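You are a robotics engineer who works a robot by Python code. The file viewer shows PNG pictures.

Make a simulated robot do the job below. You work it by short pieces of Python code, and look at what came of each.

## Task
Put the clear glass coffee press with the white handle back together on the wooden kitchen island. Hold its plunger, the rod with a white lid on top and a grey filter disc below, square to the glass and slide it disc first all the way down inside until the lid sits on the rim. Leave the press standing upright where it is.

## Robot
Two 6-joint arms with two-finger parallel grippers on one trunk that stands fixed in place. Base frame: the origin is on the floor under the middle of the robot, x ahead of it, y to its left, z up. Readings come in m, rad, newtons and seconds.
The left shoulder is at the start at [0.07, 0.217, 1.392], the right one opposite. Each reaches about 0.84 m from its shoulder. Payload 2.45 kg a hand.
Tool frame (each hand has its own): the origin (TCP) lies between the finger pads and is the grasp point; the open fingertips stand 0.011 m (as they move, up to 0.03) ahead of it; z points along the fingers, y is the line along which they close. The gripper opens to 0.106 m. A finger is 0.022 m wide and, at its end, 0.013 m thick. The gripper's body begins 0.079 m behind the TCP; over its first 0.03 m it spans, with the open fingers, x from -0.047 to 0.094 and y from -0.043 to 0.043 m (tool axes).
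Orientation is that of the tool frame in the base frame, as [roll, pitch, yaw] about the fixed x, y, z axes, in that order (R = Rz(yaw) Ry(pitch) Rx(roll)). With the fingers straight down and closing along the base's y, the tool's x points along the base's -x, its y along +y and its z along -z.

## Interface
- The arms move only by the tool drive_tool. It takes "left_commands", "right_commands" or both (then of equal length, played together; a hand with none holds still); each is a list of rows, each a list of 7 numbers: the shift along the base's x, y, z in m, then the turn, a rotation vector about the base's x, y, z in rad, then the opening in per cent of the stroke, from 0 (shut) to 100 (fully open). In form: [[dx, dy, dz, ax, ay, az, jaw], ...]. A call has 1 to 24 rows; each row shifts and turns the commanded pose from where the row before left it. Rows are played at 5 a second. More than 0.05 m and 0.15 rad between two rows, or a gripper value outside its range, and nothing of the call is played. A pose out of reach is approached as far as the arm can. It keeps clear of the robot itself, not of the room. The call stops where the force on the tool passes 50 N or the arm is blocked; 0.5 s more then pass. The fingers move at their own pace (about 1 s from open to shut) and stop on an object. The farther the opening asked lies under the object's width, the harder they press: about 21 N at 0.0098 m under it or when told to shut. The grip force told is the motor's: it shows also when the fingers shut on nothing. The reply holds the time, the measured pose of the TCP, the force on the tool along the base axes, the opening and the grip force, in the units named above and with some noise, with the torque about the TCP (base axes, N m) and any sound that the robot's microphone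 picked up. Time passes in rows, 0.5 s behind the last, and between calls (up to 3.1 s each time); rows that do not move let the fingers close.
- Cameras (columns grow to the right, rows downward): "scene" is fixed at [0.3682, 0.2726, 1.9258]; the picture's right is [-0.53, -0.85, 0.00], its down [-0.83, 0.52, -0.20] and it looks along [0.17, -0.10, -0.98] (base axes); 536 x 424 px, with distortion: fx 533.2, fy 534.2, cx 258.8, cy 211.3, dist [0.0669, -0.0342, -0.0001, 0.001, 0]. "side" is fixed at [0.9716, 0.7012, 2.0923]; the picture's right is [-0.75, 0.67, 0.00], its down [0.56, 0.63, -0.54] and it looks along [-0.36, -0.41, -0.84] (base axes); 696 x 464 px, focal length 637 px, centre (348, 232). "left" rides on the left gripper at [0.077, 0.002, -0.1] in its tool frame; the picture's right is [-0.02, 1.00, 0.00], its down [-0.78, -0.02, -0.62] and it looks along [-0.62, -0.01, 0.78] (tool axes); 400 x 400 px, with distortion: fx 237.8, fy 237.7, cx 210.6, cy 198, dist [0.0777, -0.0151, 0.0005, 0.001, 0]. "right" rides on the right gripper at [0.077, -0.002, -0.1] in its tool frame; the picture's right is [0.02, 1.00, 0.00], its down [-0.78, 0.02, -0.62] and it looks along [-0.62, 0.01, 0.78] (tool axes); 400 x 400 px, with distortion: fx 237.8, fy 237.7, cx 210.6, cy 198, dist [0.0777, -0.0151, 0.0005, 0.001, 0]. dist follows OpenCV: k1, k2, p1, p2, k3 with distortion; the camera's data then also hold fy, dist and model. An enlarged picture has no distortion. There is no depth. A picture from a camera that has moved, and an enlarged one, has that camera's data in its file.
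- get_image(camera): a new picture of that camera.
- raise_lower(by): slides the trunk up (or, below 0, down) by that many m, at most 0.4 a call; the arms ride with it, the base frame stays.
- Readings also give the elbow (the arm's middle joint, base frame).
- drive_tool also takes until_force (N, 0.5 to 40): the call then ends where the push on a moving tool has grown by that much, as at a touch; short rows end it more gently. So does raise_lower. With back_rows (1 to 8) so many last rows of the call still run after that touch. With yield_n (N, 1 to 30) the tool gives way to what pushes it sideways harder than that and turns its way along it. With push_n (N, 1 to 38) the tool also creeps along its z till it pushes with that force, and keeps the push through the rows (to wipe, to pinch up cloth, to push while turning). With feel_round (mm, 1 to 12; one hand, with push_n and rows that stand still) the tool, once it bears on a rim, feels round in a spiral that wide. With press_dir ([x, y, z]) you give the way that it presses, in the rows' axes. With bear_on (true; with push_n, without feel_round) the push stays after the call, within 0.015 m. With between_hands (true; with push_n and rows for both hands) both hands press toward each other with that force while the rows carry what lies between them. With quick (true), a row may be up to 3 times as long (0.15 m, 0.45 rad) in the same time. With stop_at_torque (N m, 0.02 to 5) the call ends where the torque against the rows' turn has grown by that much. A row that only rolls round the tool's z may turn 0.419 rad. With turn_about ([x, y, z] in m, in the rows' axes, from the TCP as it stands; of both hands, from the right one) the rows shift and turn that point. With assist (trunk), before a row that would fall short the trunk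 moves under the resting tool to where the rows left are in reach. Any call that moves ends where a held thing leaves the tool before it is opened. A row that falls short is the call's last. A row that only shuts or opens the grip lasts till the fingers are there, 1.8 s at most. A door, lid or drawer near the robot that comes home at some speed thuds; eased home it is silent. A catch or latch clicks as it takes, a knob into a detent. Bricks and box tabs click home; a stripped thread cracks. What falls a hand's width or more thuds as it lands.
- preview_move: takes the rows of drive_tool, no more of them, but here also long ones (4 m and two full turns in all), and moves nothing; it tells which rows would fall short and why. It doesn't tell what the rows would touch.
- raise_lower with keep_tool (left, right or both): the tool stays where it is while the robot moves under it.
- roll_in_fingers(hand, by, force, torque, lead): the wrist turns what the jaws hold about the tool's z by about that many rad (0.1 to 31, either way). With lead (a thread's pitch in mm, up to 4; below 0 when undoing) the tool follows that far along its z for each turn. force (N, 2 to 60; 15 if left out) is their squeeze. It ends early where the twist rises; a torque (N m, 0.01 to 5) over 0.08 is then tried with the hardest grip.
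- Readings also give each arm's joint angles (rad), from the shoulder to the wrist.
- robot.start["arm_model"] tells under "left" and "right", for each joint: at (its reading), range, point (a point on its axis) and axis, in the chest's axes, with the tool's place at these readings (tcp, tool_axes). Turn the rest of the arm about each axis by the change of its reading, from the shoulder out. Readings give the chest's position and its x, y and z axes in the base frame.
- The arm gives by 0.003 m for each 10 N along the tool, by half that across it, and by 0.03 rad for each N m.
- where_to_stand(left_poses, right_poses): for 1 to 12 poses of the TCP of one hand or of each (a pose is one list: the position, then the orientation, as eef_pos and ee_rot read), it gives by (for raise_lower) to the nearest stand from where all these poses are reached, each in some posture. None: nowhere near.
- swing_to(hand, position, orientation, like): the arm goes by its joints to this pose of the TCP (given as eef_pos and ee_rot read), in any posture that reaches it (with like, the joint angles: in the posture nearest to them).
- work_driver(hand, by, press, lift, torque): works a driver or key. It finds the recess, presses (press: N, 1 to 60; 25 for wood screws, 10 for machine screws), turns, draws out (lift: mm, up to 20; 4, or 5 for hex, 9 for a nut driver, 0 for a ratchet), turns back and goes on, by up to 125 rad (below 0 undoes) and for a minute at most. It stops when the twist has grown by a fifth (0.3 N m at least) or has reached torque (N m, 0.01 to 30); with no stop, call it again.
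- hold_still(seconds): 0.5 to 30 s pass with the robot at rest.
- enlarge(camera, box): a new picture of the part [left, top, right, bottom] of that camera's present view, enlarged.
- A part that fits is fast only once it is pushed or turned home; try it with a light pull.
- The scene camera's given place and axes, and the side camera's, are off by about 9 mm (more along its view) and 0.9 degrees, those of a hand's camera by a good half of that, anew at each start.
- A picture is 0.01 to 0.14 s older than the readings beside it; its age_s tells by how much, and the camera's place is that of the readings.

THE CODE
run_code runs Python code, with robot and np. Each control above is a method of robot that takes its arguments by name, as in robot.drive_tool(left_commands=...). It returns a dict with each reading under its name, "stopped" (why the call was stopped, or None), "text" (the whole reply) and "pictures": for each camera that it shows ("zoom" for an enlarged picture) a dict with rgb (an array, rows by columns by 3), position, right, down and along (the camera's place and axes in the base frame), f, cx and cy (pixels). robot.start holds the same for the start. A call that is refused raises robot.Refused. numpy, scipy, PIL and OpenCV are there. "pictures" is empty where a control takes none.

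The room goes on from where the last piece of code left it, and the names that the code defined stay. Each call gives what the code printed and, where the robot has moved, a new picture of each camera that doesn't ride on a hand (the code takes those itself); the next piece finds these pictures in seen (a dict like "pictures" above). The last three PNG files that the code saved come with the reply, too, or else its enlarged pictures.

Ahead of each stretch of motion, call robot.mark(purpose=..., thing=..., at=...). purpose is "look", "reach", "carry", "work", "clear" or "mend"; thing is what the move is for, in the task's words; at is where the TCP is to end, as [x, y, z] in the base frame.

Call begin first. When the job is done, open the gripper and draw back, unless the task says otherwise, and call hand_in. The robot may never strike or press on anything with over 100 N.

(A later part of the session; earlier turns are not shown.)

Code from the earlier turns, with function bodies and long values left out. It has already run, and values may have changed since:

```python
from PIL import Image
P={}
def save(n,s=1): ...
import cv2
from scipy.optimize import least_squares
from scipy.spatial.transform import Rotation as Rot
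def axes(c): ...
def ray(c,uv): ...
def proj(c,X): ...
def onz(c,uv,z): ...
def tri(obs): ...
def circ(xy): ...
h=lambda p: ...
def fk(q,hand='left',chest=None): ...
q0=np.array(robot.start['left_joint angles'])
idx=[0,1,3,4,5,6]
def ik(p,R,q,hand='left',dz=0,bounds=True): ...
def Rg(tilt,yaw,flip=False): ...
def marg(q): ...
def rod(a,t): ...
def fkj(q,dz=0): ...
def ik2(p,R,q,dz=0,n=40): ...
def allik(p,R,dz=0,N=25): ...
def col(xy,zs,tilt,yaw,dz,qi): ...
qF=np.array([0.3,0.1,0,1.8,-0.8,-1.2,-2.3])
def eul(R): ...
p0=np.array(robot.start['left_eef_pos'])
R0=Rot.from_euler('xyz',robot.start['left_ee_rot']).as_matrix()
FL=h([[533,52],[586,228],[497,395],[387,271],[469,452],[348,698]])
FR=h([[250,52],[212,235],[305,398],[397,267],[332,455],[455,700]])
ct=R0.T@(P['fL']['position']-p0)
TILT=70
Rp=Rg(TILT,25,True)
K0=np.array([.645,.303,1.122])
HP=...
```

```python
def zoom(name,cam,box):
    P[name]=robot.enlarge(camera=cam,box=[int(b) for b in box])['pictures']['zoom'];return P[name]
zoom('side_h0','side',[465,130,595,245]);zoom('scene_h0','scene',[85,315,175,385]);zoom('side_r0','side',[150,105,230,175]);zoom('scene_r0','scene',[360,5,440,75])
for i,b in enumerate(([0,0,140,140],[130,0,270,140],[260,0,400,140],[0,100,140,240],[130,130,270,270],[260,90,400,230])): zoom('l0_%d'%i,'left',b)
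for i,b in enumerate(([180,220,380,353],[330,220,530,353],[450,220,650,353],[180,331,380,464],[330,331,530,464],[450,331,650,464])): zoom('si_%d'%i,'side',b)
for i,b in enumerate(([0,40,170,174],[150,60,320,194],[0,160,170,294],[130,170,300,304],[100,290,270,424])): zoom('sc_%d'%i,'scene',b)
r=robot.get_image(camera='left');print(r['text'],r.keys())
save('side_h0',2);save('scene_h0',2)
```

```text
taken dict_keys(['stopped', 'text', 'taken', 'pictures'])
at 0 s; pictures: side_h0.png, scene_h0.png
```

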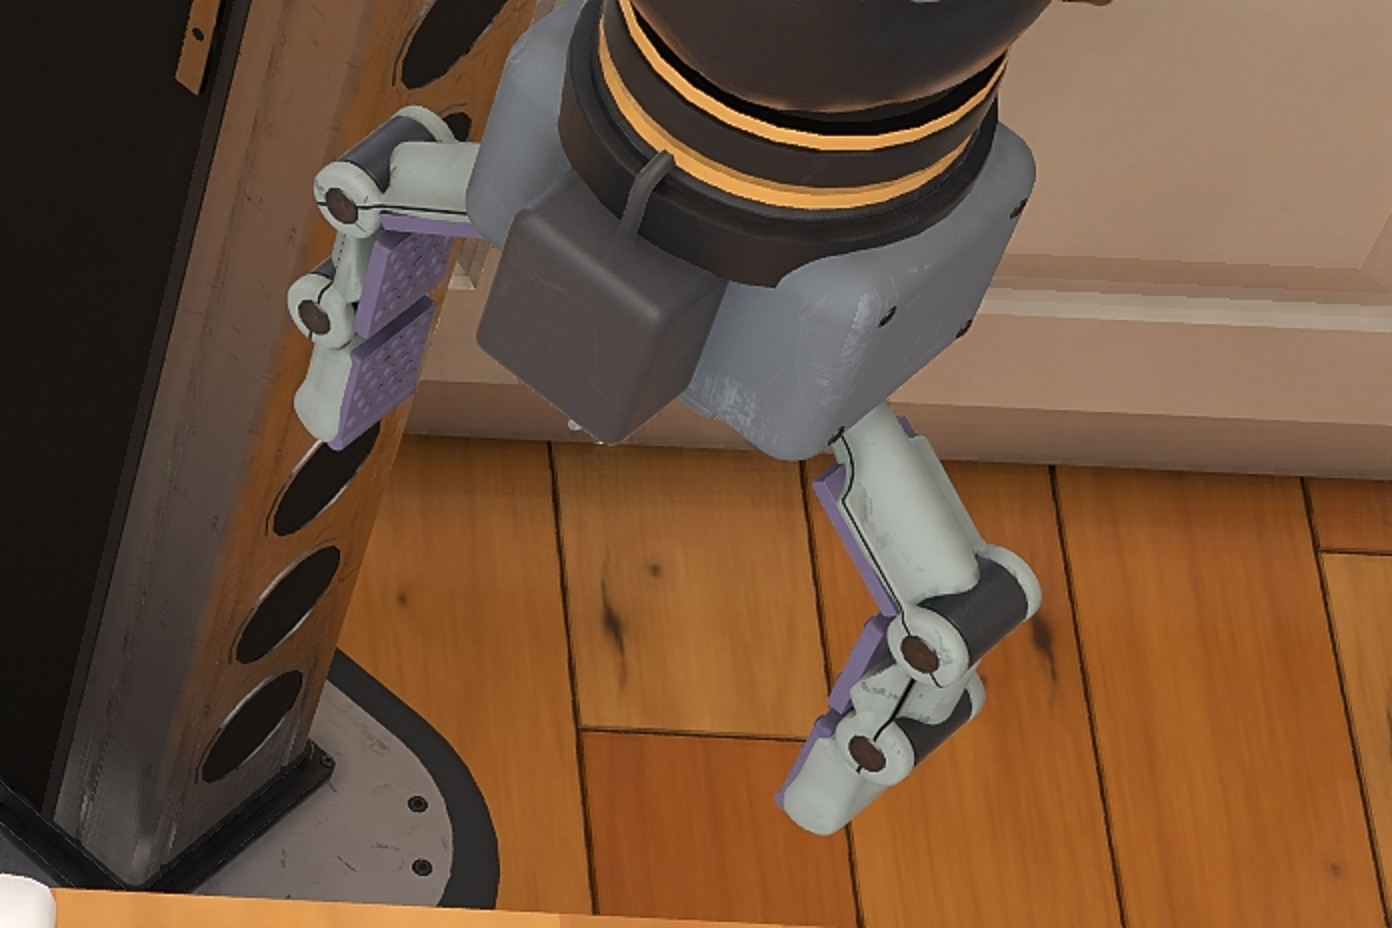

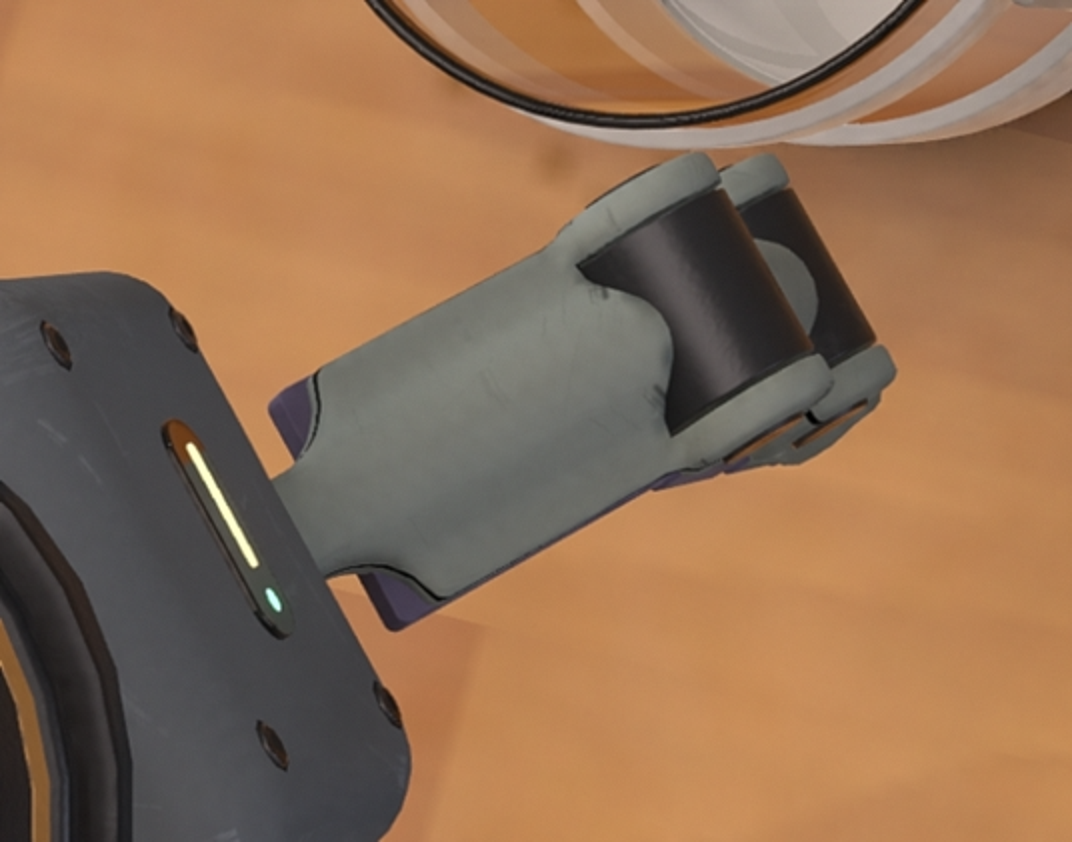

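```python
pre=np.array([.60,.29,1.28]);R=Rg(48,25,True)
qp,e,s=ik2(pre,R,qF);print(qp)
robot.mark(purpose='reach',thing='plunger',at=[0.632,0.298,1.127])
try:
    r1=robot.swing_to(hand='left',position=pre.tolist(),orientation=eul(R),like=qp.tolist());print(r1['text'])
    P['left1']=robot.get_image(camera='left')['pictures']['left'];save('left1',2)
except robot.Refused as e: print('refused',e)
```

```text
[ 0.6031  0.0286  0.      2.002  -0.3001 -1.8074 -2.9061]
refused it found no way there; nothing moved
at 0 s; pictures: scene, side
```

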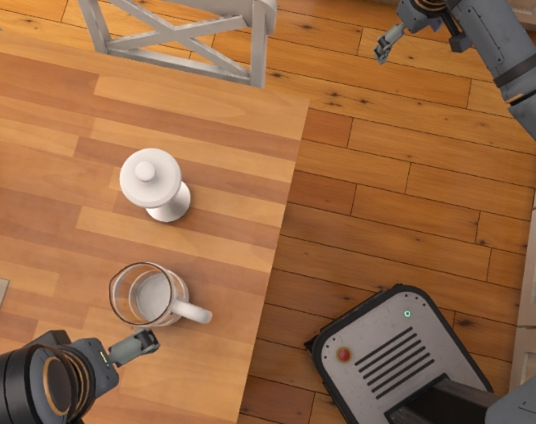

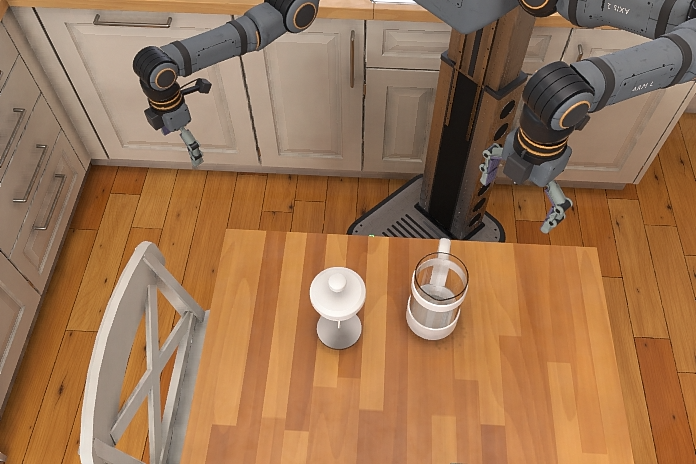

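```python
pre=np.array([.615,.298,1.25]);R=Rg(40,25,True)
qp,e,s=ik2(pre,R,qF);print(qp)
L=[]
for t in np.linspace(0,1,21):
    p,RR,J,Pp=fkj(q0*(1-t)+qp*t);L.append(np.r_[p,(p+HP@RR.T)[:,2].min()])
L=np.array(L);print('   lowest',L[L[:,2].argmin()],L[:,3].min())
try:
    r1=robot.swing_to(hand='left',position=pre.tolist(),orientation=eul(R),like=qp.tolist());print(r1['text'])
    P['left1']=robot.get_image(camera='left')['pictures']['left'];save('left1',2)
except robot.Refused as e: print('refused',e)
```

```text
[ 0.6523  0.0964  0.      1.8563 -0.1863 -1.8537 -2.8513]
   lowest [0.5543 0.4228 1.2086 1.1588] 1.1587659331269662
refused it found no way there; nothing moved
at 0 s; pictures: scene, side
```

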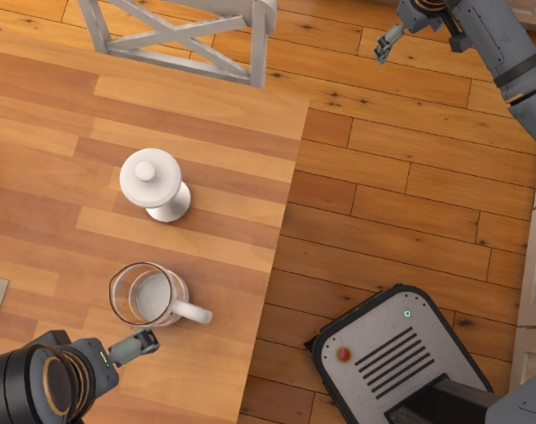

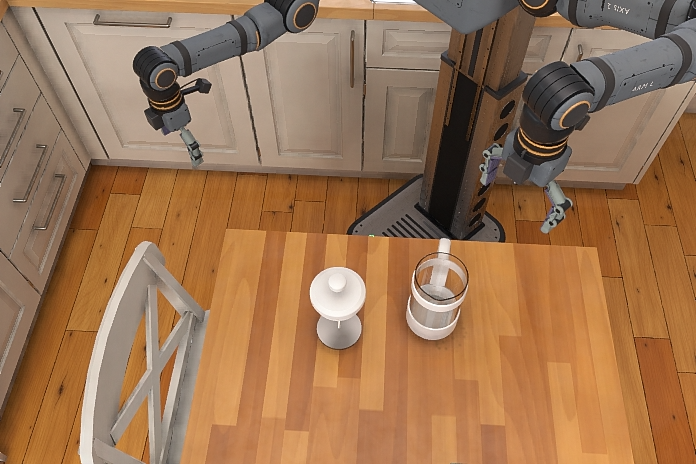

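```python
def rows_from(poses,pa,Ra,jaw):
    rows=[];jaw=np.broadcast_to(jaw,len(poses))
    for (p,R),j in zip(poses,jaw):
        rows.append([*map(float,p-pa),*map(float,Rot.from_matrix(R@Ra.T).as_rotvec()),float(j)]);pa,Ra=p,R
    return rows
poses=[fkj(q0*(1-t)+qp*t)[:2] for t in np.linspace(0,1,25)[1:]]
print(robot.preview_move(left_commands=rows_from(poses,p0,R0,100))['text'])
for t in np.linspace(0,1,13):
    p,R_,J,Pp=fkj(q0*(1-t)+qp*t);print(round(t,2),p,R_[:,2],'off line %.3f'%np.linalg.norm(np.cross(p-p0,(pre-p0)/np.linalg.norm(pre-p0))),np.linalg.norm(p-(p0*(1-t)+pre*t)))
for j7 in (-2.5,-1.5,0.26):
    qq=qp.copy();qq[6]=j7
    poses=[fkj(q0*(1-t)+qq*t)[:2] for t in np.linspace(0,1,25)[1:]]
    print(j7,robot.preview_move(left_commands=rows_from(poses,p0,R0,100))['text'])
```

```text
left hand would fall short: row 3 (row 3: the arm can't take that pose from this posture; short by 0.007 m and 0.07 rad; another posture of the arm reaches the last pose; with assist the robot looks for a place from which the rows are in reach)
0.0 [0.4017 0.4486 1.3011] [ 0.0013  0.0001 -1.    ] off line 0.004 0.005063201177290927
0.08 [0.4189 0.4606 1.281 ] [ 0.0704  0.0259 -0.9972] off line 0.023 0.027528798130379385
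0.17 [0.4386 0.4673 1.262 ] [ 0.1403  0.0506 -0.9888] off line 0.047 0.05152380277195194
0.25 [0.4601 0.4687 1.245 ] [ 0.2092  0.0744 -0.9751] off line 0.066 0.0704633441891754
0.33 [0.4828 0.4651 1.2307] [ 0.2755  0.0976 -0.9564] off line 0.081 0.08411104596619579
0.42 [0.5059 0.4566 1.2197] [ 0.3375  0.1204 -0.9336] off line 0.090 0.09235959374531609
0.5 [0.5286 0.4437 1.2123] [ 0.3941  0.1431 -0.9079] off line 0.094 0.09516109266655538
0.58 [0.5502 0.4266 1.2088] [ 0.4442  0.1658 -0.8805] off line 0.092 0.09251365740817516
0.67 [0.5698 0.406  1.2093] [ 0.487   0.1883 -0.8529] off line 0.084 0.08445478396084731
0.75 [0.5867 0.3822 1.2139] [ 0.5222  0.2105 -0.8264] off line 0.071 0.07105660168625937
0.83 [0.6003 0.3559 1.2224] [ 0.5497  0.2321 -0.8025] off line 0.052 0.05242231715836035
0.92 [0.6099 0.3277 1.2345] [ 0.5697  0.2526 -0.7821] off line 0.028 0.028683828967370286
1.0 [0.615 0.298 1.25 ] [ 0.5826  0.2716 -0.7661] off line 0.000 5.837183340839523e-06
-2.5 left hand would fall short: row 3 (row 3: the arm can't take that pose from this posture; short by 0.007 m and 0.07 rad; another posture of the arm reaches the last pose; with assist the robot looks for a place from which the rows are in reach)
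-1.5 left hand would fall short: row 4 (row 4: the arm can't take that pose from this posture; short by 0.013 m and 0.087 rad; another posture of the arm reaches the last pose; with assist the robot looks for a place from which the rows are in reach)
0.26 left hand would fall short: row 3 (row 3: the arm can't take that pose from this posture; short by 0.006 m and 0.017 rad; another posture of the arm reaches the last pose; with assist the robot looks for a place from which the rows are in reach)
at 0 s; pictures: scene, side
```

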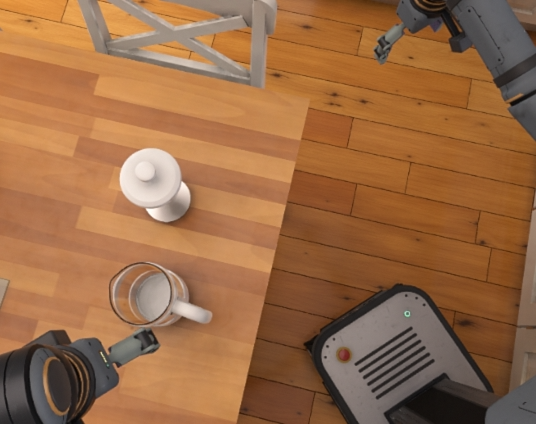

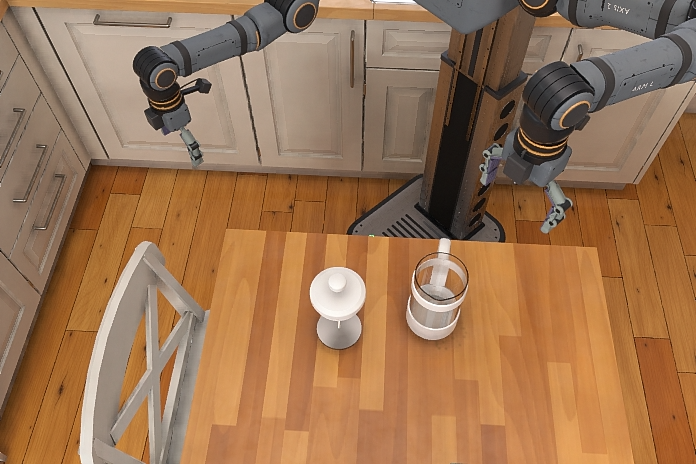

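```python
cands=[]
for pre,tilt,yaw,j7 in(([.615,.298,1.25],43,25,-2.6),([.62,.30,1.25],46,25,-2.3),([.615,.298,1.25],43,25,-1.6)):
    qq,e,s=ik2(np.array(pre),Rg(tilt,yaw,True),qF);qq[6]=j7
    L=np.array([np.r_[fkj(q0*(1-t)+qq*t)[0],(fkj(q0*(1-t)+qq*t)[0]+HP@fkj(q0*(1-t)+qq*t)[1].T)[:,2].min()] for t in np.linspace(0,1,21)])
    print(qq,L[:,2].min(),L[:,3].min())
    if L[:,3].min()<1.145: continue
    p,R=fkj(qq)[:2]
    try:
        r1=robot.swing_to(hand='left',position=p.tolist(),orientation=eul(R),like=qq.tolist());print(r1['text'])
        P['left1']=robot.get_image(camera='left')['pictures']['left'];save('left1',2);break
    except robot.Refused as e: print('refused',e)
```

```text
[ 0.6163  0.0851  0.      1.8919 -0.2135 -1.8031 -2.6   ] 1.2059785636324103 1.1533612969452556
refused it found no way there; nothing moved
[ 0.591   0.08    0.      1.9033 -0.2334 -1.7395 -2.3   ] 1.2042334492302829 1.1487125901260415
refused it found no way there; nothing moved
[ 0.6163  0.0851  0.      1.8919 -0.2135 -1.8031 -1.6   ] 1.205974632590796 1.151510304197688
refused it found no way there; nothing moved
at 0 s; pictures: scene, side
```

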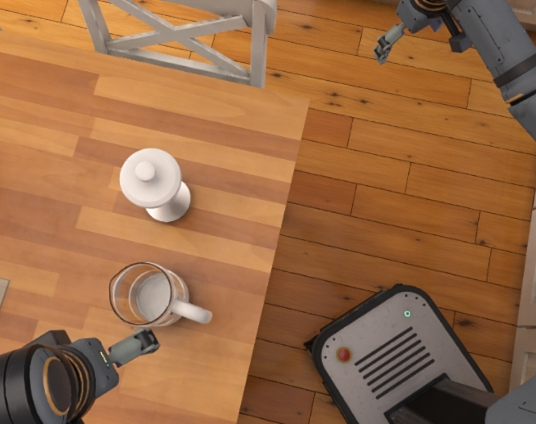

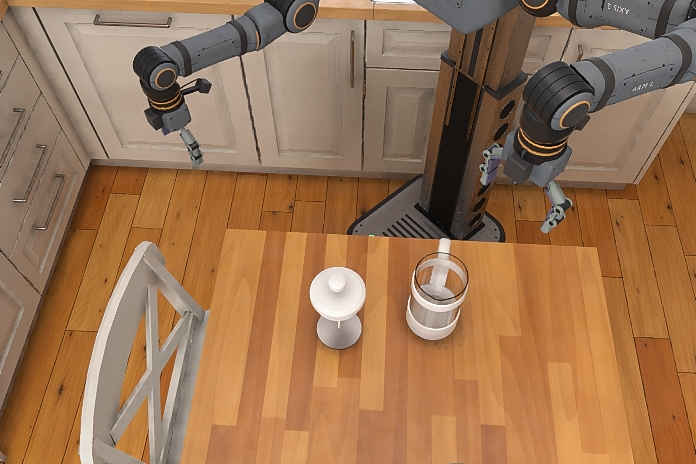

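```python
pre=np.array([.605,.292,1.245]);Rpre=Rg(52,25,True)
qp,e,s=ik2(pre,Rpre,qF);print(qp)
def jpath(t,b=0.16):
    q=q0*(1-t)+qp*t;q=q.copy();w=4*t*(1-t);q[0]+=b*w;q[3]+=0.03*w;q[5]-=0.08*w;return q
for t in np.linspace(0,1,13):
    q=jpath(t);p,R_,J,Pp=fkj(q);print(round(t,2),q[idx].round(2),p,R_[:,2],(p+HP@R_.T)[:,2].min().round(3),'det %.5f'%np.linalg.det(J))
for sh in (0,0.003,0.006):
  for ts in (np.linspace(0,1,25)[1:],np.linspace(0,1,25)[1:]**1.15,np.linspace(0,.5,25)[1:]):
    off=p0-fkj(q0)[0]
    poses=[(fkj(jpath(t))[0]+off-np.array([0,sh,0])*min(1,t*8),fkj(jpath(t))[1]) for t in ts]
    rows=rows_from(poses,p0,R0,100);A=np.array(rows)
    print(sh,np.linalg.norm(A[:,:3],axis=1).max().round(3),np.linalg.norm(A[:,3:6],axis=1).max().round(3),robot.preview_move(left_commands=rows)['text'])
```

```text
[ 0.47    0.0181  0.      2.0229 -0.3235 -1.6325 -2.8755]
0.0 [ 0.18  1.84  1.84  1.88 -1.68  0.26] [0.4017 0.4486 1.3011] [ 0.0013  0.0001 -1.    ] 1.281 det -0.00017
0.08 [ 0.26  1.69  1.86  1.69 -1.7  -0.  ] [0.4207 0.4556 1.29  ] [ 0.0992  0.0355 -0.9945] 1.265 det -0.00007
0.17 [ 0.32  1.54  1.89  1.51 -1.71 -0.26] [0.4443 0.4566 1.2807] [ 0.2007  0.0667 -0.9774] 1.248 det 0.00002
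0.25 [ 0.37  1.39  1.91  1.33 -1.73 -0.52] [0.4706 0.4521 1.2737] [ 0.3015  0.0935 -0.9489] 1.233 det 0.00010
0.33 [ 0.42  1.23  1.93  1.14 -1.73 -0.79] [0.4979 0.4427 1.2693] [ 0.3976  0.1166 -0.9101] 1.222 det 0.00018
0.42 [ 0.46  1.08  1.94  0.96 -1.74 -1.05] [0.5244 0.4293 1.2672] [ 0.4853  0.1372 -0.8635] 1.214 det 0.00025
0.5 [ 0.49  0.93  1.96  0.78 -1.73 -1.31] [0.5487 0.4127 1.2666] [ 0.5616  0.1569 -0.8124] 1.209 det 0.00031
0.58 [ 0.51  0.78  1.98  0.59 -1.73 -1.57] [0.5697 0.3938 1.2666] [ 0.6245  0.1775 -0.7606] 1.207 det 0.00036
0.67 [ 0.52  0.63  1.99  0.41 -1.72 -1.83] [0.5866 0.3736 1.2663] [ 0.6728  0.2006 -0.7122] 1.209 det 0.00040
0.75 [ 0.52  0.47  2.    0.23 -1.7  -2.09] [0.5988 0.3527 1.2646] [ 0.7059  0.2274 -0.6708] 1.212 det 0.00043
0.83 [ 0.51  0.32  2.01  0.04 -1.68 -2.35] [0.6061 0.3319 1.2608] [ 0.7238  0.2586 -0.6397] 1.216 det 0.00045
0.92 [ 0.5   0.17  2.02 -0.14 -1.66 -2.61] [0.6082 0.3116 1.2543] [ 0.7266  0.294  -0.621 ] 1.22 det 0.00046
1.0 [ 0.47  0.02  2.02 -0.32 -1.63 -2.88] [0.605 0.292 1.245] [ 0.7142  0.333  -0.6157] 1.223 det 0.00046
0 0.015 0.154 left hand would fall short: row 17, 18, 19, 20, 21, 22, 23, 24 (row 17: joint 2 at its end (1 is at the shoulder); short by 0.004 m and 0.035 rad; another posture of the arm reaches the last pose; with assist the robot looks for a place from which the rows are in reach)
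0 0.015 0.134 every row is in reach
0 0.007 0.077 every row is in reach
0.003 0.015 0.154 left hand would fall short: row 17, 18, 19, 20, 21, 22, 23, 24 (row 17: joint 2 at its end (1 is at the shoulder); short by 0.007 m and 0.052 rad; another posture of the arm reaches the last pose; with assist the robot looks for a place from which the rows are in reach)
0.003 0.015 0.134 left hand would fall short: row 18, 19, 20, 21, 22, 23, 24 (row 18: joint 2 at its end (1 is at the shoulder); short by 0.009 m and 0.052 rad; another posture of the arm reaches the last pose; with assist the robot looks for a place from which the rows are in reach)
0.003 0.007 0.077 every row is in reach
0.006 0.015 0.154 left hand would fall short: row 17, 18, 19, 20, 21, 22, 23, 24 (row 17: joint 2 at its end (1 is at the shoulder); short by 0.009 m and 0.052 rad; another posture of the arm reaches the last pose; with assist the robot looks for a place from which the rows are in reach)
0.006 0.015 0.134 left hand would fall short: row 18, 19, 20, 21, 22, 23, 24 (row 18: joint 2 at its end (1 is at the shoulder); short by 0.012 m and 0.087 rad; another posture of the arm reaches the last pose; with assist the robot looks for a place from which the rows are in reach)
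0.006 0.007 0.077 every row is in reach
at 0 s; pictures: scene, side
```

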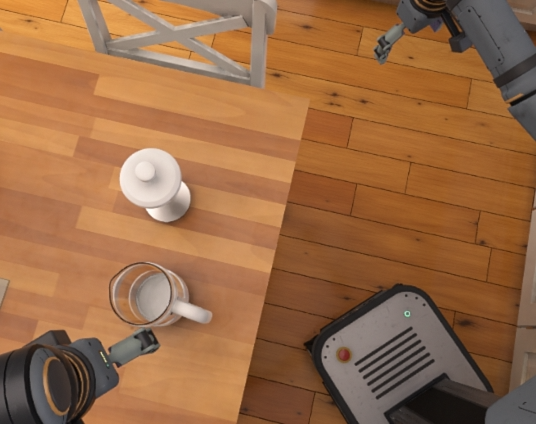

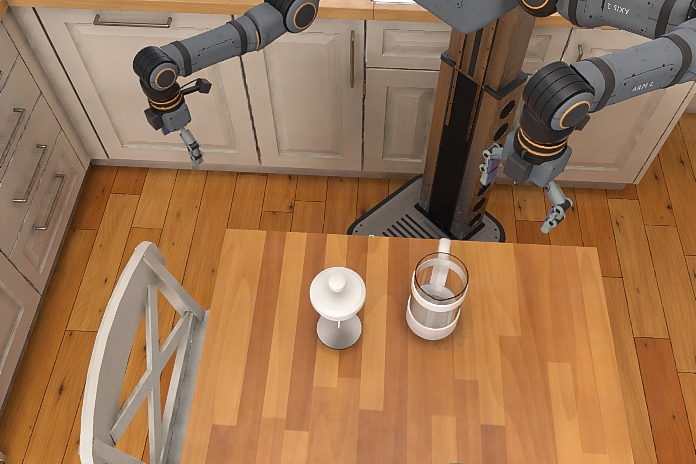

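```python
for t in (0.6,0.45,0.33):
    qq=jpath(t);p,R=fkj(qq)[:2]
    try:
        r1=robot.swing_to(hand='left',position=p.tolist(),orientation=eul(R),like=qq.tolist());print(t,r1['text'])
        P['left1']=robot.get_image(camera='left')['pictures']['left'];save('left1',2);break
    except robot.Refused as e: print(t,'refused',e)
```

```text
0.6 clock: 2.8
left_eef_pos: [0.5739, 0.3896, 1.2669]
left_ee_rot: [2.489, -0.328, 1.449]
left_force: [-0.1, 0.1, -0.1]
left_moment: [0.04, -0.01, -0.01]
left_finger_gap: 0.1061
left_grip_force: 0.1
left_joint angles: [-0.283, 2.381, 0.0, 1.993, 1.391, -0.539, -0.822]
left_elbow: [0.1588, 0.4206, 1.5898]
right_eef_pos: [0.6415, -0.2158, 1.0259]
right_ee_rot: [-3.139, -0.001, -3.141]
right_force: [-0.3, 0.7, -0.5]
right_moment: [-0.01, -0.01, 0.02]
right_finger_gap: 0.1061
right_grip_force: 0.0
right_joint angles: [0.859, 0.0, 0.0, 0.883, -0.002, -1.74, 0.0]
right_elbow: [0.3142, -0.2179, 1.2221]
trunk travel left (down, up): [-0.864, 0.076]
chest position: [0.0051, 0.0008, 1.391]
chest axes: [[1.0, 0.0, -0.0033], [0.0, 1.0, -0.0009], [0.0033, 0.0009, 1.0]]
at 3 s; pictures: scene, side, left1.png
```

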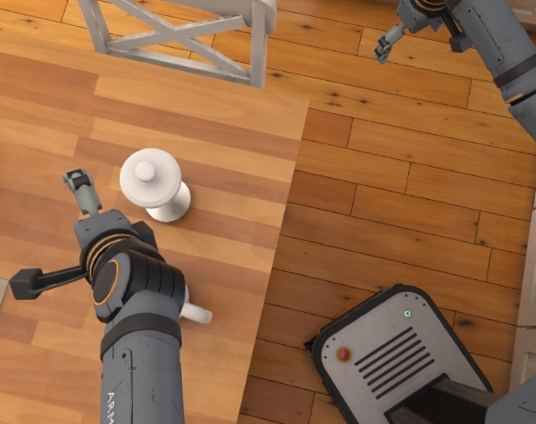

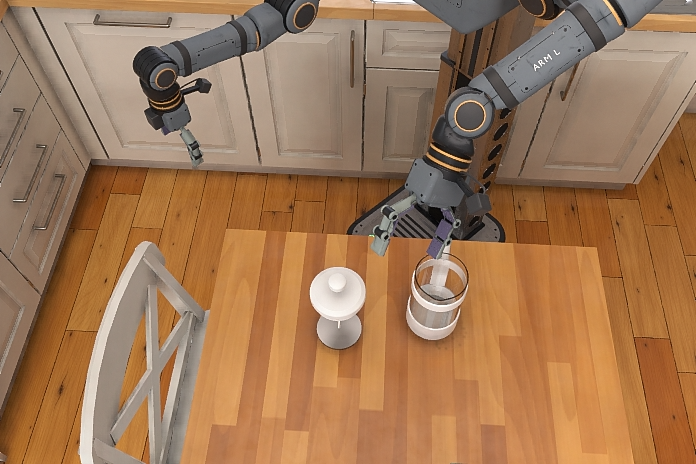

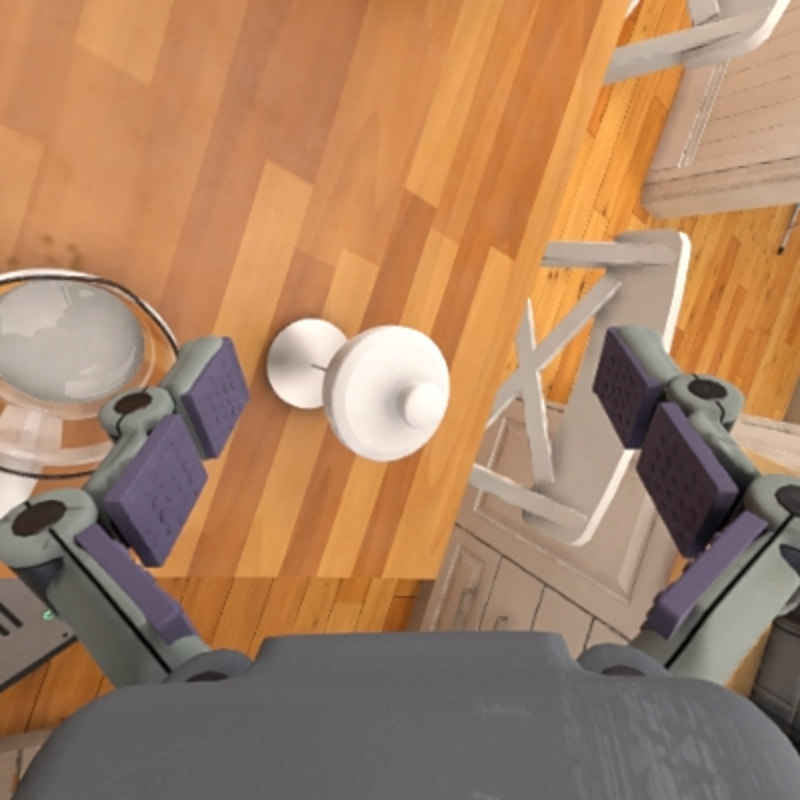

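```python
zoom('l1_pl','left',[125,140,235,250]);zoom('l1_gl','left',[0,125,120,245])
for i,b in enumerate(([0,0,140,140],[110,0,250,140],[190,20,330,160],[90,160,230,300])): zoom('l1_%d'%i,'left',b)
zoom('side_h1','side',[360,170,480,265]);zoom('scene_h1','scene',[55,160,145,235])
def cur(r): return np.array(r['left_eef_pos']),Rot.from_euler('xyz',r['left_ee_rot']).as_matrix(),np.array(r['left_joint angles'])
p1,R1,q1=cur(r1);print(fkj(q1)[0]-p1)
for pre,tilt,yaw in(([.605,.292,1.245],52,25),([.61,.295,1.22],55,25),([.61,.295,1.20],60,22),([.62,.31,1.26],60,15)):
    qq,e,s=ik2(np.array(pre),Rg(tilt,yaw,True),qF);print(qq)
    for t in np.linspace(0,1,9):
        p,R_,J,Pp=fkj(q1*(1-t)+qq*t);print('  ',round(t,2),p,R_[:,2],(p+HP@R_.T)[:,2].min().round(3))
```

```text
[-0.0039 -0.0013  0.0019]
[ 0.47    0.0181  0.      2.0229 -0.3235 -1.6325 -2.8755]
   0.0 [0.57   0.3883 1.2688] [ 0.6364  0.1811 -0.7499] 1.21
   0.12 [0.5677 0.425  1.27  ] [ 0.6914  0.1941 -0.696 ] 1.212
   0.25 [0.5688 0.4493 1.2633] [ 0.7414  0.2182 -0.6347] 1.208
   0.38 [0.5741 0.4598 1.2523] [ 0.7784  0.2533 -0.5744] 1.202
   0.5 [0.5827 0.4557 1.2407] [ 0.7974  0.2957 -0.526 ] 1.197
   0.62 [0.5929 0.4364 1.2315] [ 0.797   0.3372 -0.5011] 1.194
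   0.75 [0.6023 0.402  1.2277] [ 0.7798  0.3661 -0.5079] 1.196
   0.88 [0.6076 0.3533 1.2315] [ 0.7508  0.3687 -0.5481] 1.206
   1.0 [0.605 0.292 1.245] [ 0.7142  0.333  -0.6157] 1.223
[ 0.3839  0.0187  0.      2.0165 -0.3385 -1.4952 -2.8438]
   0.0 [0.57   0.3883 1.2688] [ 0.6364  0.1811 -0.7499] 1.21
   0.12 [0.5685 0.4224 1.266 ] [ 0.6932  0.1812 -0.6976] 1.207
   0.25 [0.5703 0.4447 1.2558] [ 0.7467  0.1946 -0.6361] 1.2
   0.38 [0.5759 0.4538 1.2417] [ 0.7887  0.2221 -0.5733] 1.19
   0.5 [0.5846 0.449  1.2272] [ 0.8135  0.2609 -0.5197] 1.182
   0.62 [0.595  0.4302 1.2153] [ 0.8189  0.3043 -0.4866] 1.177
   0.75 [0.6046 0.3976 1.2087] [ 0.8061  0.3416 -0.4832] 1.177
   0.88 [0.6106 0.352  1.2097] [ 0.7792  0.3598 -0.5133] 1.183
   1.0 [0.61  0.295 1.22 ] [ 0.7424  0.3462 -0.5736] 1.199
[ 0.2687  0.0462  0.      2.0435 -0.3062 -1.3201 -2.8313]
   0.0 [0.57   0.3883 1.2688] [ 0.6364  0.1811 -0.7499] 1.21
   0.12 [0.5683 0.4169 1.2598] [ 0.6921  0.1614 -0.7036] 1.201
   0.25 [0.5699 0.4339 1.245 ] [ 0.7481  0.1554 -0.6451] 1.188
   0.38 [0.5754 0.4387 1.2279] [ 0.7971  0.1659 -0.5807] 1.175
   0.5 [0.5838 0.4313 1.2118] [ 0.8326  0.1925 -0.5194] 1.165
   0.62 [0.5936 0.4123 1.1992] [ 0.8506  0.2313 -0.4723] 1.159
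   0.75 [0.6028 0.3825 1.1922] [ 0.8502  0.2741 -0.4496] 1.159
   0.88 [0.6091 0.343  1.1921] [ 0.8332  0.3095 -0.4583] 1.166
   1.0 [0.61  0.295 1.2  ] [ 0.803   0.3244 -0.5   ] 1.18
[ 0.4087  0.2624  0.      2.0565 -0.0114 -1.4513 -2.8551]
   0.0 [0.57   0.3883 1.2688] [ 0.6364  0.1811 -0.7499] 1.21
   0.12 [0.567  0.4171 1.2694] [ 0.6851  0.1765 -0.7067] 1.211
   0.25 [0.5674 0.4352 1.264 ] [ 0.7332  0.1778 -0.6564] 1.208
   0.38 [0.5721 0.4419 1.2557] [ 0.7758  0.1861 -0.6029] 1.204
   0.5 [0.5806 0.437  1.2475] [ 0.8093  0.2006 -0.5522] 1.202
   0.62 [0.5918 0.4208 1.2422] [ 0.8313  0.2181 -0.5112] 1.203
   0.75 [0.6038 0.3937 1.2415] [ 0.842   0.2331 -0.4865] 1.209
   0.88 [0.614  0.3564 1.2472] [ 0.843   0.238  -0.4824] 1.221
   1.0 [0.62 0.31 1.26] [ 0.8365  0.2241 -0.5   ] 1.24
at 3 s; pictures: 115_zoom.png, 116_zoom.png, 117_zoom.png
```

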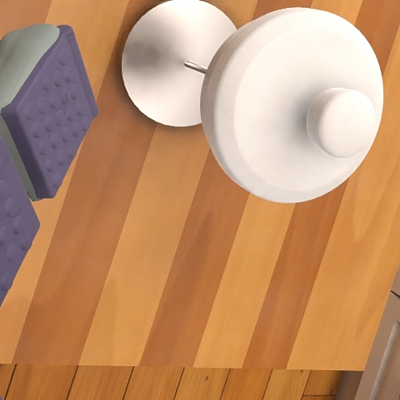

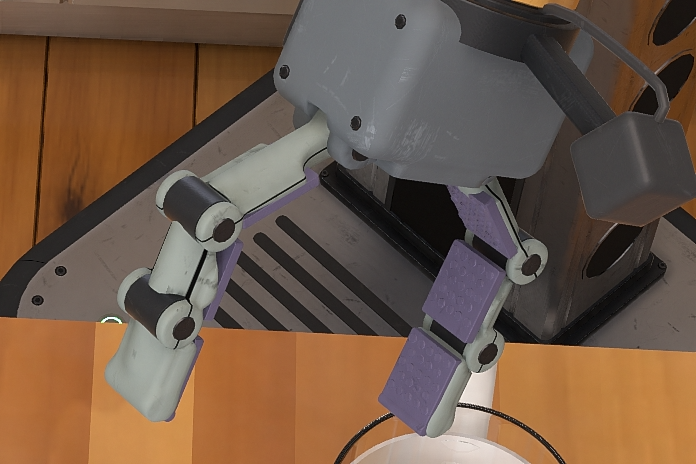

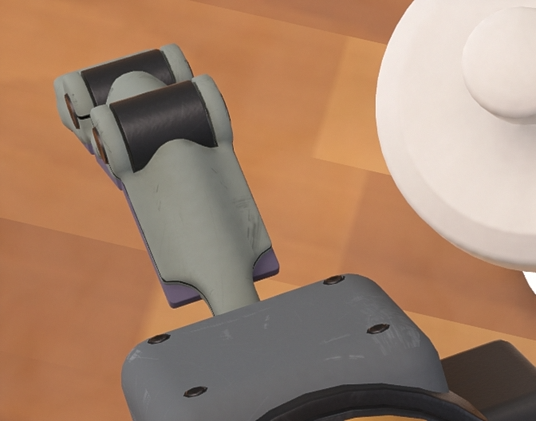

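```python
for pre,tilt,yaw in(([.61,.295,1.22],55,25),([.605,.292,1.245],52,25),([.62,.31,1.26],60,15)):
    R=Rg(tilt,yaw,True);qq,e,s=ik2(np.array(pre),R,qF)
    print([ (a.round(2),round(marg(a),2)) for a,_ in allik(pre,R,N=60)])
    try:
        r2=robot.swing_to(hand='left',position=pre,orientation=eul(R),like=qq.tolist());print(r2['text'])
        P['left2']=robot.get_image(camera='left')['pictures']['left'];save('left2',2);break
    except robot.Refused as e: print('refused',e)
```

```text
[(array([ 0.38,  0.02,  0.  ,  2.02, -0.34, -1.5 , -2.84]), np.float64(0.16))]
refused it found no way there; nothing moved
[(array([ 0.47,  0.02,  0.  ,  2.02, -0.32, -1.63, -2.88]), np.float64(0.13))]
refused it found no way there; nothing moved
[(array([ 0.41,  0.26,  0.  ,  2.06, -0.01, -1.45, -2.86]), np.float64(0.15))]
refused it found no way there; nothing moved
at 3 s; pictures: scene, side
```

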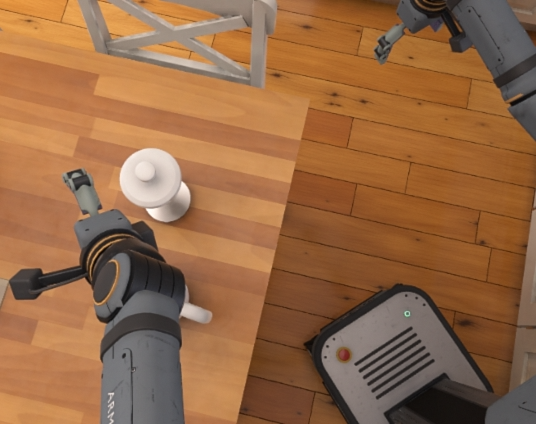

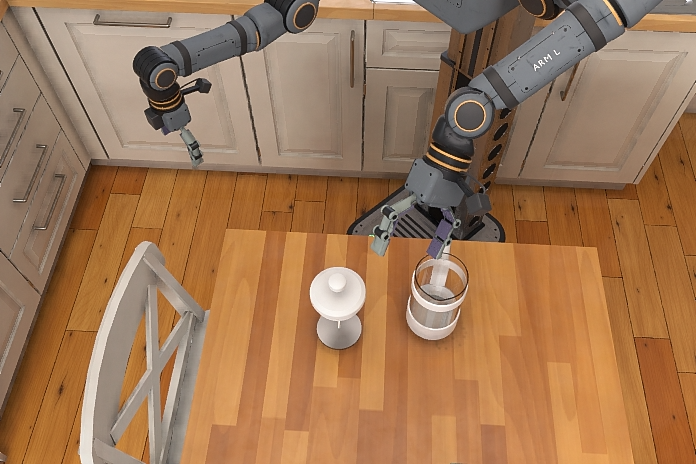

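```python
pre=np.array([.605,.292,1.225]);Rpre=Rg(58,22,True)
qp,e,s=ik2(pre,Rpre,qF);print(qp)
t=(q1[1]-np.pi/2)/(q1[1]-qp[1]);qm=q1*(1-t)+qp*t
for el in (0,0.2):
    q=qm.copy();q[3]+=el
    p,R_,J,Pp=fkj(q);U,S,Vt=np.linalg.svd(J);print(q,p,R_[:,2],S,'null',Vt[-1],'u',U[:,-1])
    Jp=Vt[:5].T@np.diag(1/S[:5])@U[:,:5].T
    print('j2 drift per m',Jp[1,:3],'per rad',Jp[1,3:]*0.3)
    v=(qp-q1)[idx];print('drift',(v-Vt[-1]*(Vt[-1]@v))[1],'twist',J@v/np.r_[1,1,1,.3,.3,.3])
```

```text
[ 0.3359  0.0394  0.      2.072  -0.2942 -1.4431 -2.8676]
[-0.0689  1.5708  0.      2.0203  0.8079 -0.8518 -1.5298] [0.5718 0.44   1.2386] [ 0.7797  0.1821 -0.5991] [0.7083 0.6526 0.4662 0.1871 0.0967 0.    ] null [-0.3496  0.632  -0.0001  0.0608  0.4262  0.5413] u [ 0.8311 -0.3114 -0.0573  0.1425  0.3278  0.2852]
j2 drift per m [-0.3486  0.57    1.9563] per rad [ 0.0854  0.7064 -0.2451]
drift -0.26147510087268877 twist [ 0.0517  0.0095 -0.1148  1.094  -0.3901 -0.6438]
[-0.0689  1.5708  0.      2.2203  0.8079 -0.8518 -1.5298] [0.5476 0.3459 1.2402] [ 0.7995  0.0157 -0.6005] [0.6741 0.6497 0.4627 0.1791 0.0954 0.    ] null [-0.2695  0.6501 -0.0001 -0.0128  0.4394  0.5581] u [ 0.7528 -0.4707 -0.0519  0.205   0.2969  0.2809]
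j2 drift per m [-0.1835  0.7709  2.0356] per rad [ 0.2038  0.7681 -0.3127]
drift -0.2571076180302061 twist [ 0.1227  0.0065  0.0861  1.0702 -1.0854 -0.6422]
at 3 s; pictures: none, as the robot has not moved
```

```python
pre=np.array([.598,.287,1.205]);Rpre=Rg(64,20,True)
off=p1-fkj(q1)[0]
qp,e,s=ik2(pre-off,Rpre,qF);print(qp,robot.where_to_stand(left_poses=[list(pre)+eul(Rpre)])['text'])
tc=(q1[1]-np.pi/2)/(q1[1]-qp[1]);fr=[0,3,4,5,6]
def qq_(x,t):
    q=q1*(1-t)+qp*t;w=4*t*(1-t);q[fr]+=w*x[:5]+w*(2*t-1)*x[5:10]+w*(2*t-1)**2*x[10:];return q
def drift(x):
    J=fkj(qq_(x,tc))[2];n=np.linalg.svd(J)[2][-1];v=(qq_(x,tc+.01)-qq_(x,tc-.01))[idx]/.02
    return (v-n*(n@v))[1]
TS=np.linspace(0,1,25)
def cost(x):
    F=[fkj(qq_(x,t))[:2] for t in TS];r=[]
    for (a,A),(b,B) in zip(F[:-1],F[1:]):
        r+=list((b-a)*60)+list(cv2.Rodrigues(B@A.T)[0][:,0]*7)+[300*max(0,1.175-(b+HP@B.T)[:,2].min())]
    return np.r_[r,0.6*x,10*max(0,drift(x)+0.65)]
sol=least_squares(cost,np.zeros(15));x=sol.x;print(x,drift(x),tc)
for t in TS[::2]:
    q=qq_(x,t);p,R_,J,Pp=fkj(q);print(round(t,2),q[idx].round(2),p,R_[:,2],(p+HP@R_.T)[:,2].min().round(3))
u=np.linalg.svd(fkj(qq_(x,tc))[2])[0][:3,-1];u=u/np.linalg.norm(u)*np.sign(u[0]);print(u)
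def mk(push):
    poses=[(fkj(qq_(x,t))[0]+off-u*push*np.exp(-((t-tc)/.15)**2),fkj(qq_(x,t))[1]) for t in TS[1:]]
    return rows_from(poses,p1,R1,np.linspace(100,64,24))
for push in (-.004,-.002,0,.001,.002,.003,.004,.006):
    rows=mk(push);A=np.array(rows)
    print(push,np.linalg.norm(A[:,:3],axis=1).max().round(3),np.linalg.norm(A[:,3:6],axis=1).max().round(3),robot.preview_move(left_commands=rows)['text'])
```

```text
[ 0.1852  0.017   0.      2.1337 -0.3191 -1.247  -2.8647] by: 0.0
[ 0.0135  0.1332 -0.0395 -0.0045  0.2523 -0.0242  0.0238  0.2217 -0.1797 -0.1253  0.0407  0.0292  0.0618 -0.0607 -0.1225] -0.6445508567881291 0.342732499949713
0.0 [-0.28  2.38  1.99  1.39 -0.54 -0.82] [0.57   0.3883 1.2688] [ 0.6364  0.1811 -0.7499] 1.21
0.08 [-0.23  2.18  2.05  1.19 -0.57 -0.91] [0.567  0.3858 1.2643] [ 0.7017  0.1156 -0.7031] 1.203
0.17 [-0.18  1.99  2.09  1.02 -0.61 -1.01] [0.5661 0.3797 1.2583] [ 0.7587  0.0633 -0.6483] 1.196
0.25 [-0.14  1.79  2.12  0.86 -0.66 -1.12] [0.5665 0.3723 1.2521] [ 0.8068  0.0298 -0.5901] 1.189
0.33 [-0.1   1.59  2.15  0.73 -0.73 -1.25] [0.5676 0.3647 1.2461] [ 0.8453  0.017  -0.534 ] 1.184
0.42 [-0.07  1.4   2.18  0.61 -0.81 -1.41] [0.569  0.3572 1.2405] [ 0.874   0.023  -0.4855] 1.18
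0.5 [-0.04  1.2   2.2   0.5  -0.9  -1.59] [0.5706 0.3495 1.235 ] [ 0.8927  0.0435 -0.4487] 1.177
0.58 [ 0.    1.    2.21  0.39 -0.99 -1.79] [0.5724 0.3411 1.2297] [ 0.9021  0.0729 -0.4254] 1.176
0.67 [ 0.04  0.81  2.22  0.29 -1.07 -2.01] [0.5749 0.3315 1.2247] [ 0.9037  0.1067 -0.4148] 1.176
0.75 [ 0.08  0.61  2.21  0.17 -1.15 -2.23] [0.5783 0.3207 1.2201] [ 0.8989  0.1431 -0.4142] 1.178
0.83 [ 0.12  0.41  2.2   0.04 -1.21 -2.46] [0.5828 0.309  1.2158] [ 0.8885  0.1844 -0.4203] 1.18
0.92 [ 0.15  0.21  2.17 -0.12 -1.25 -2.68] [0.5884 0.2972 1.2116] [ 0.8715  0.2364 -0.4298] 1.184
1.0 [ 0.19  0.02  2.13 -0.32 -1.25 -2.86] [0.5941 0.2857 1.2069] [ 0.8446  0.3074 -0.4384] 1.187
[ 0.8758 -0.4747 -0.0878]
-0.004 0.007 0.08 left hand would fall short: row 19, 20, 21, 22, 23, 24 (row 19: joint 2 at its end (1 is at the shoulder); short by 0.005 m and 0.035 rad; another posture of the arm reaches the last pose; with assist the robot looks for a place from which the rows are in reach)
-0.002 0.007 0.08 left hand would fall short: row 19, 20, 21, 22, 23, 24 (row 19: joint 2 at its end (1 is at the shoulder); short by 0.005 m and 0.035 rad; another posture of the arm reaches the last pose; with assist the robot looks for a place from which the rows are in reach)
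0 0.007 0.08 left hand would fall short: row 19, 20, 21, 22, 23, 24 (row 19: joint 2 at its end (1 is at the shoulder); short by 0.005 m and 0.035 rad; another posture of the arm reaches the last pose; with assist the robot looks for a place from which the rows are in reach)
0.001 0.007 0.08 left hand would fall short: row 19, 20, 21, 22, 23, 24 (row 19: joint 2 at its end (1 is at the shoulder); short by 0.005 m and 0.035 rad; another posture of the arm reaches the last pose; with assist the robot looks for a place from which the rows are in reach)
0.002 0.007 0.08 every row is in reach
0.003 0.007 0.08 every row is in reach
0.004 0.007 0.08 left hand would fall short: row 8 (row 8: the arm can't take that pose from this posture; short by 0.003 m and 0.052 rad; another posture of the arm reaches the last pose; with assist the robot looks for a place from which the rows are in reach)
0.006 0.007 0.08 every row is in reach
at 3 s; pictures: scene, side
```

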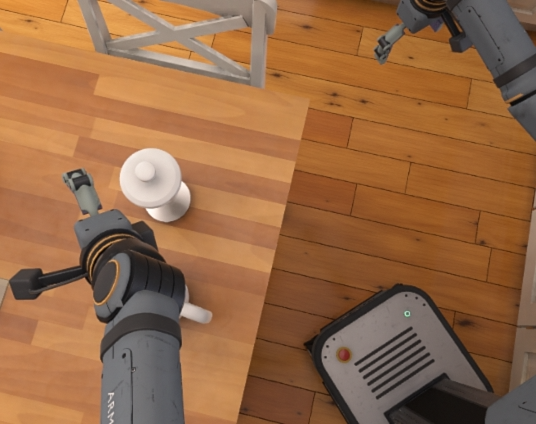

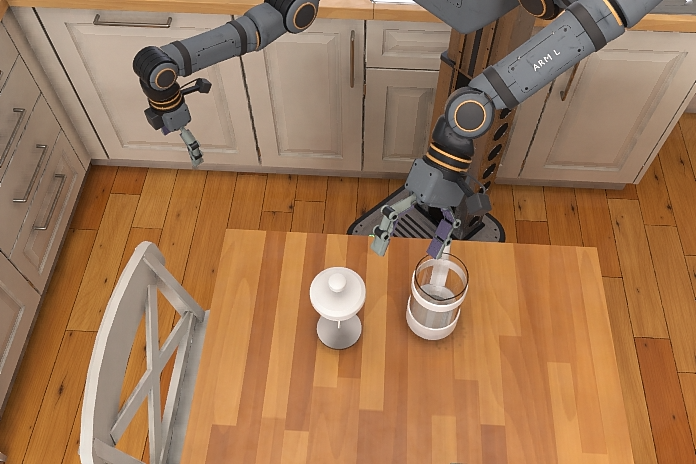

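```python
robot.mark(purpose='reach',thing='plunger',at=[0.632,0.298,1.127])
r2=robot.drive_tool(left_commands=mk(0.006));print(r2['text'])
P['left2']=robot.get_image(camera='left')['pictures']['left'];save('left2',2)
```

```text
clock: 8.8
left_eef_pos: [0.5983, 0.29, 1.2083]
left_ee_rot: [3.092, -1.093, 0.448]
left_force: [0.4, -0.6, -0.2]
left_moment: [0.02, 0.01, 0.01]
left_finger_gap: 0.0679
left_grip_force: 0.0
left_joint angles: [0.215, 0.0, 0.0, 2.121, -0.36, -1.288, -2.824]
left_elbow: [0.1643, 0.2159, 1.1072]
right_eef_pos: [0.6418, -0.217, 1.0257]
right_ee_rot: [-3.139, -0.001, -3.141]
right_force: [-0.9, 0.2, -0.1]
right_moment: [-0.01, -0.03, -0.02]
right_finger_gap: 0.1061
right_grip_force: 0.1
right_joint angles: [0.86, 0.0, 0.0, 0.878, -0.002, -1.737, 0.0]
right_elbow: [0.3153, -0.2166, 1.2213]
left joints allow a turn about the tool's z of: [0.175, -5.76]
trunk travel left (down, up): [-0.864, 0.076]
chest position: [0.0052, -0.0007, 1.3918]
chest axes: [[1.0, 0.0, -0.0034], [0.0, 1.0, -0.0001], [0.0034, 0.0001, 1.0]]
at 9 s; pictures: scene, side, left2.png
```

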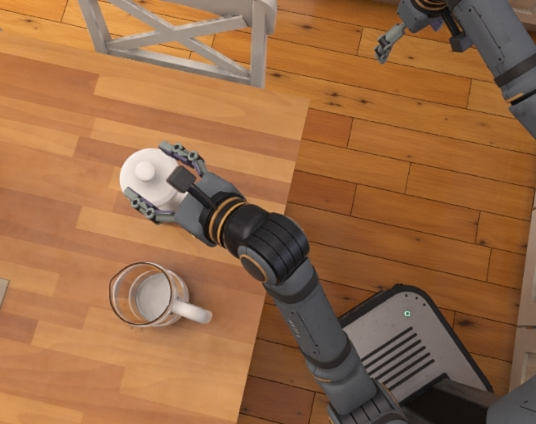

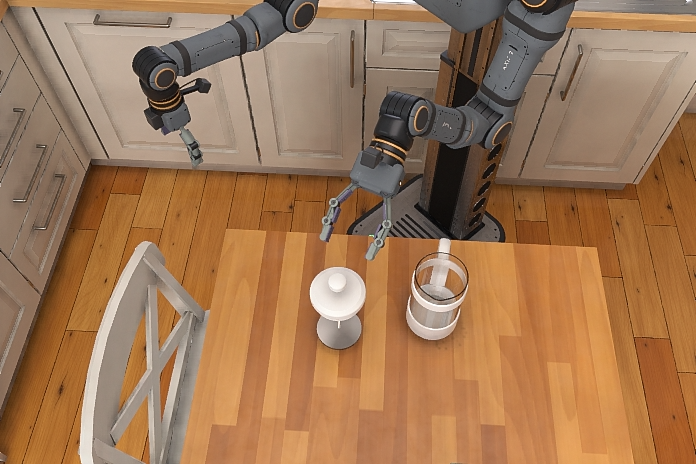

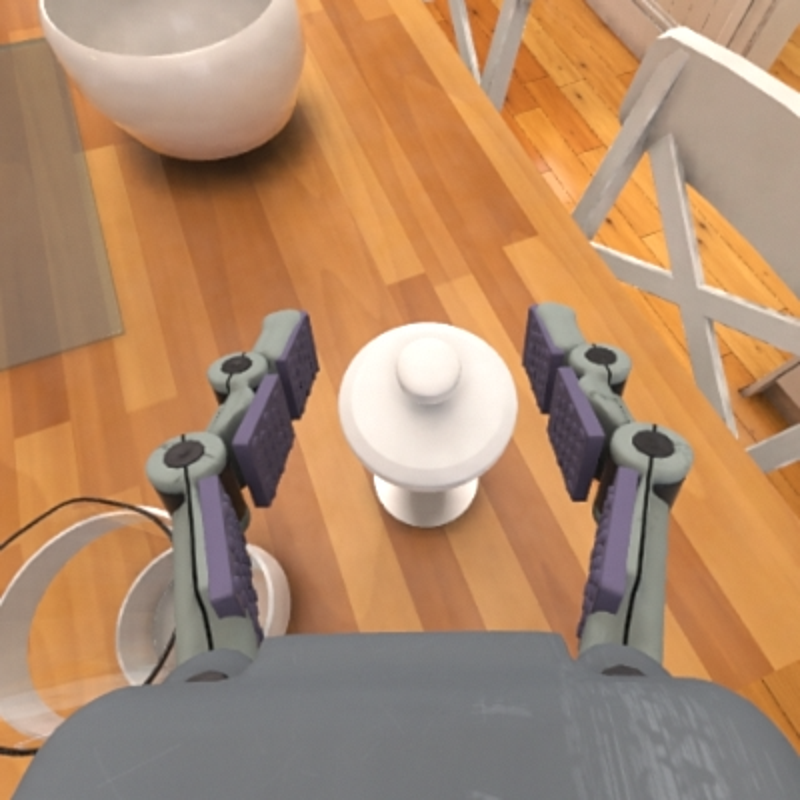

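```python
p2,R2,q2=cur(r2)
zoom('l2_pl','left',[155,150,275,270]);zoom('l2_gl','left',[0,240,150,390])
for i,b in enumerate(([10,60,150,200],[130,30,290,190],[130,190,290,330],[280,170,400,350])): zoom('l2_%d'%i,'left',b)
zoom('l2_fL','left',[65,145,185,265]);zoom('l2_fR','left',[240,145,360,265])
zoom('side_h2','side',[300,170,420,265]);zoom('scene_h2','scene',[115,135,225,235])
VIEWS={'side':['si_%d'%i for i in range(6)],'scene':['sc_%d'%i for i in range(5)],'l0':['left0']+['l0_%d'%i for i in range(6)],'l1':['left1']+['l1_%d'%i for i in range(4)],'l2':['left2']+['l2_%d'%i for i in range(4)]}
X0,Y0,RES,NN=0.28,0.08,0.0008,750
def ortho(v,z,fix=lambda n:P[n]):
    gx,gy=np.meshgrid(X0+RES*np.arange(NN),Y0+RES*np.arange(NN));G=np.c_[gx.ravel(),gy.ravel(),np.full(gx.size,z)]
    out=np.zeros((NN,NN,3),np.uint8)
    for n in VIEWS[v]:
        c=fix(n);uv=proj(c,G).reshape(NN,NN,2).astype(np.float32);H,W=c['rgb'].shape[:2]
        qc=(G-c['position'])@axes(c);okc=((np.abs(qc[:,:2]/qc[:,2:])<1).all(1)&(qc[:,2]>0)).reshape(NN,NN)
        ok=okc&(uv[...,0]>1)&(uv[...,0]<W-2)&(uv[...,1]>1)&(uv[...,1]<H-2)
        out[ok]=cv2.remap(np.ascontiguousarray(c['rgb']),uv[...,0],uv[...,1],cv2.INTER_LINEAR)[ok]
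    return out
O={v:ortho(v,0.925) for v in VIEWS}
Image.fromarray(np.vstack([np.hstack([O['side'],O['scene'],O['l0']]),np.hstack([O['l1'],O['l2'],O['l2']*0])])).save('ortho.png')
save('l2_pl',2);save('l1_pl',2)
```

```text
at 9 s; pictures: l2_pl.png, l1_pl.png
```

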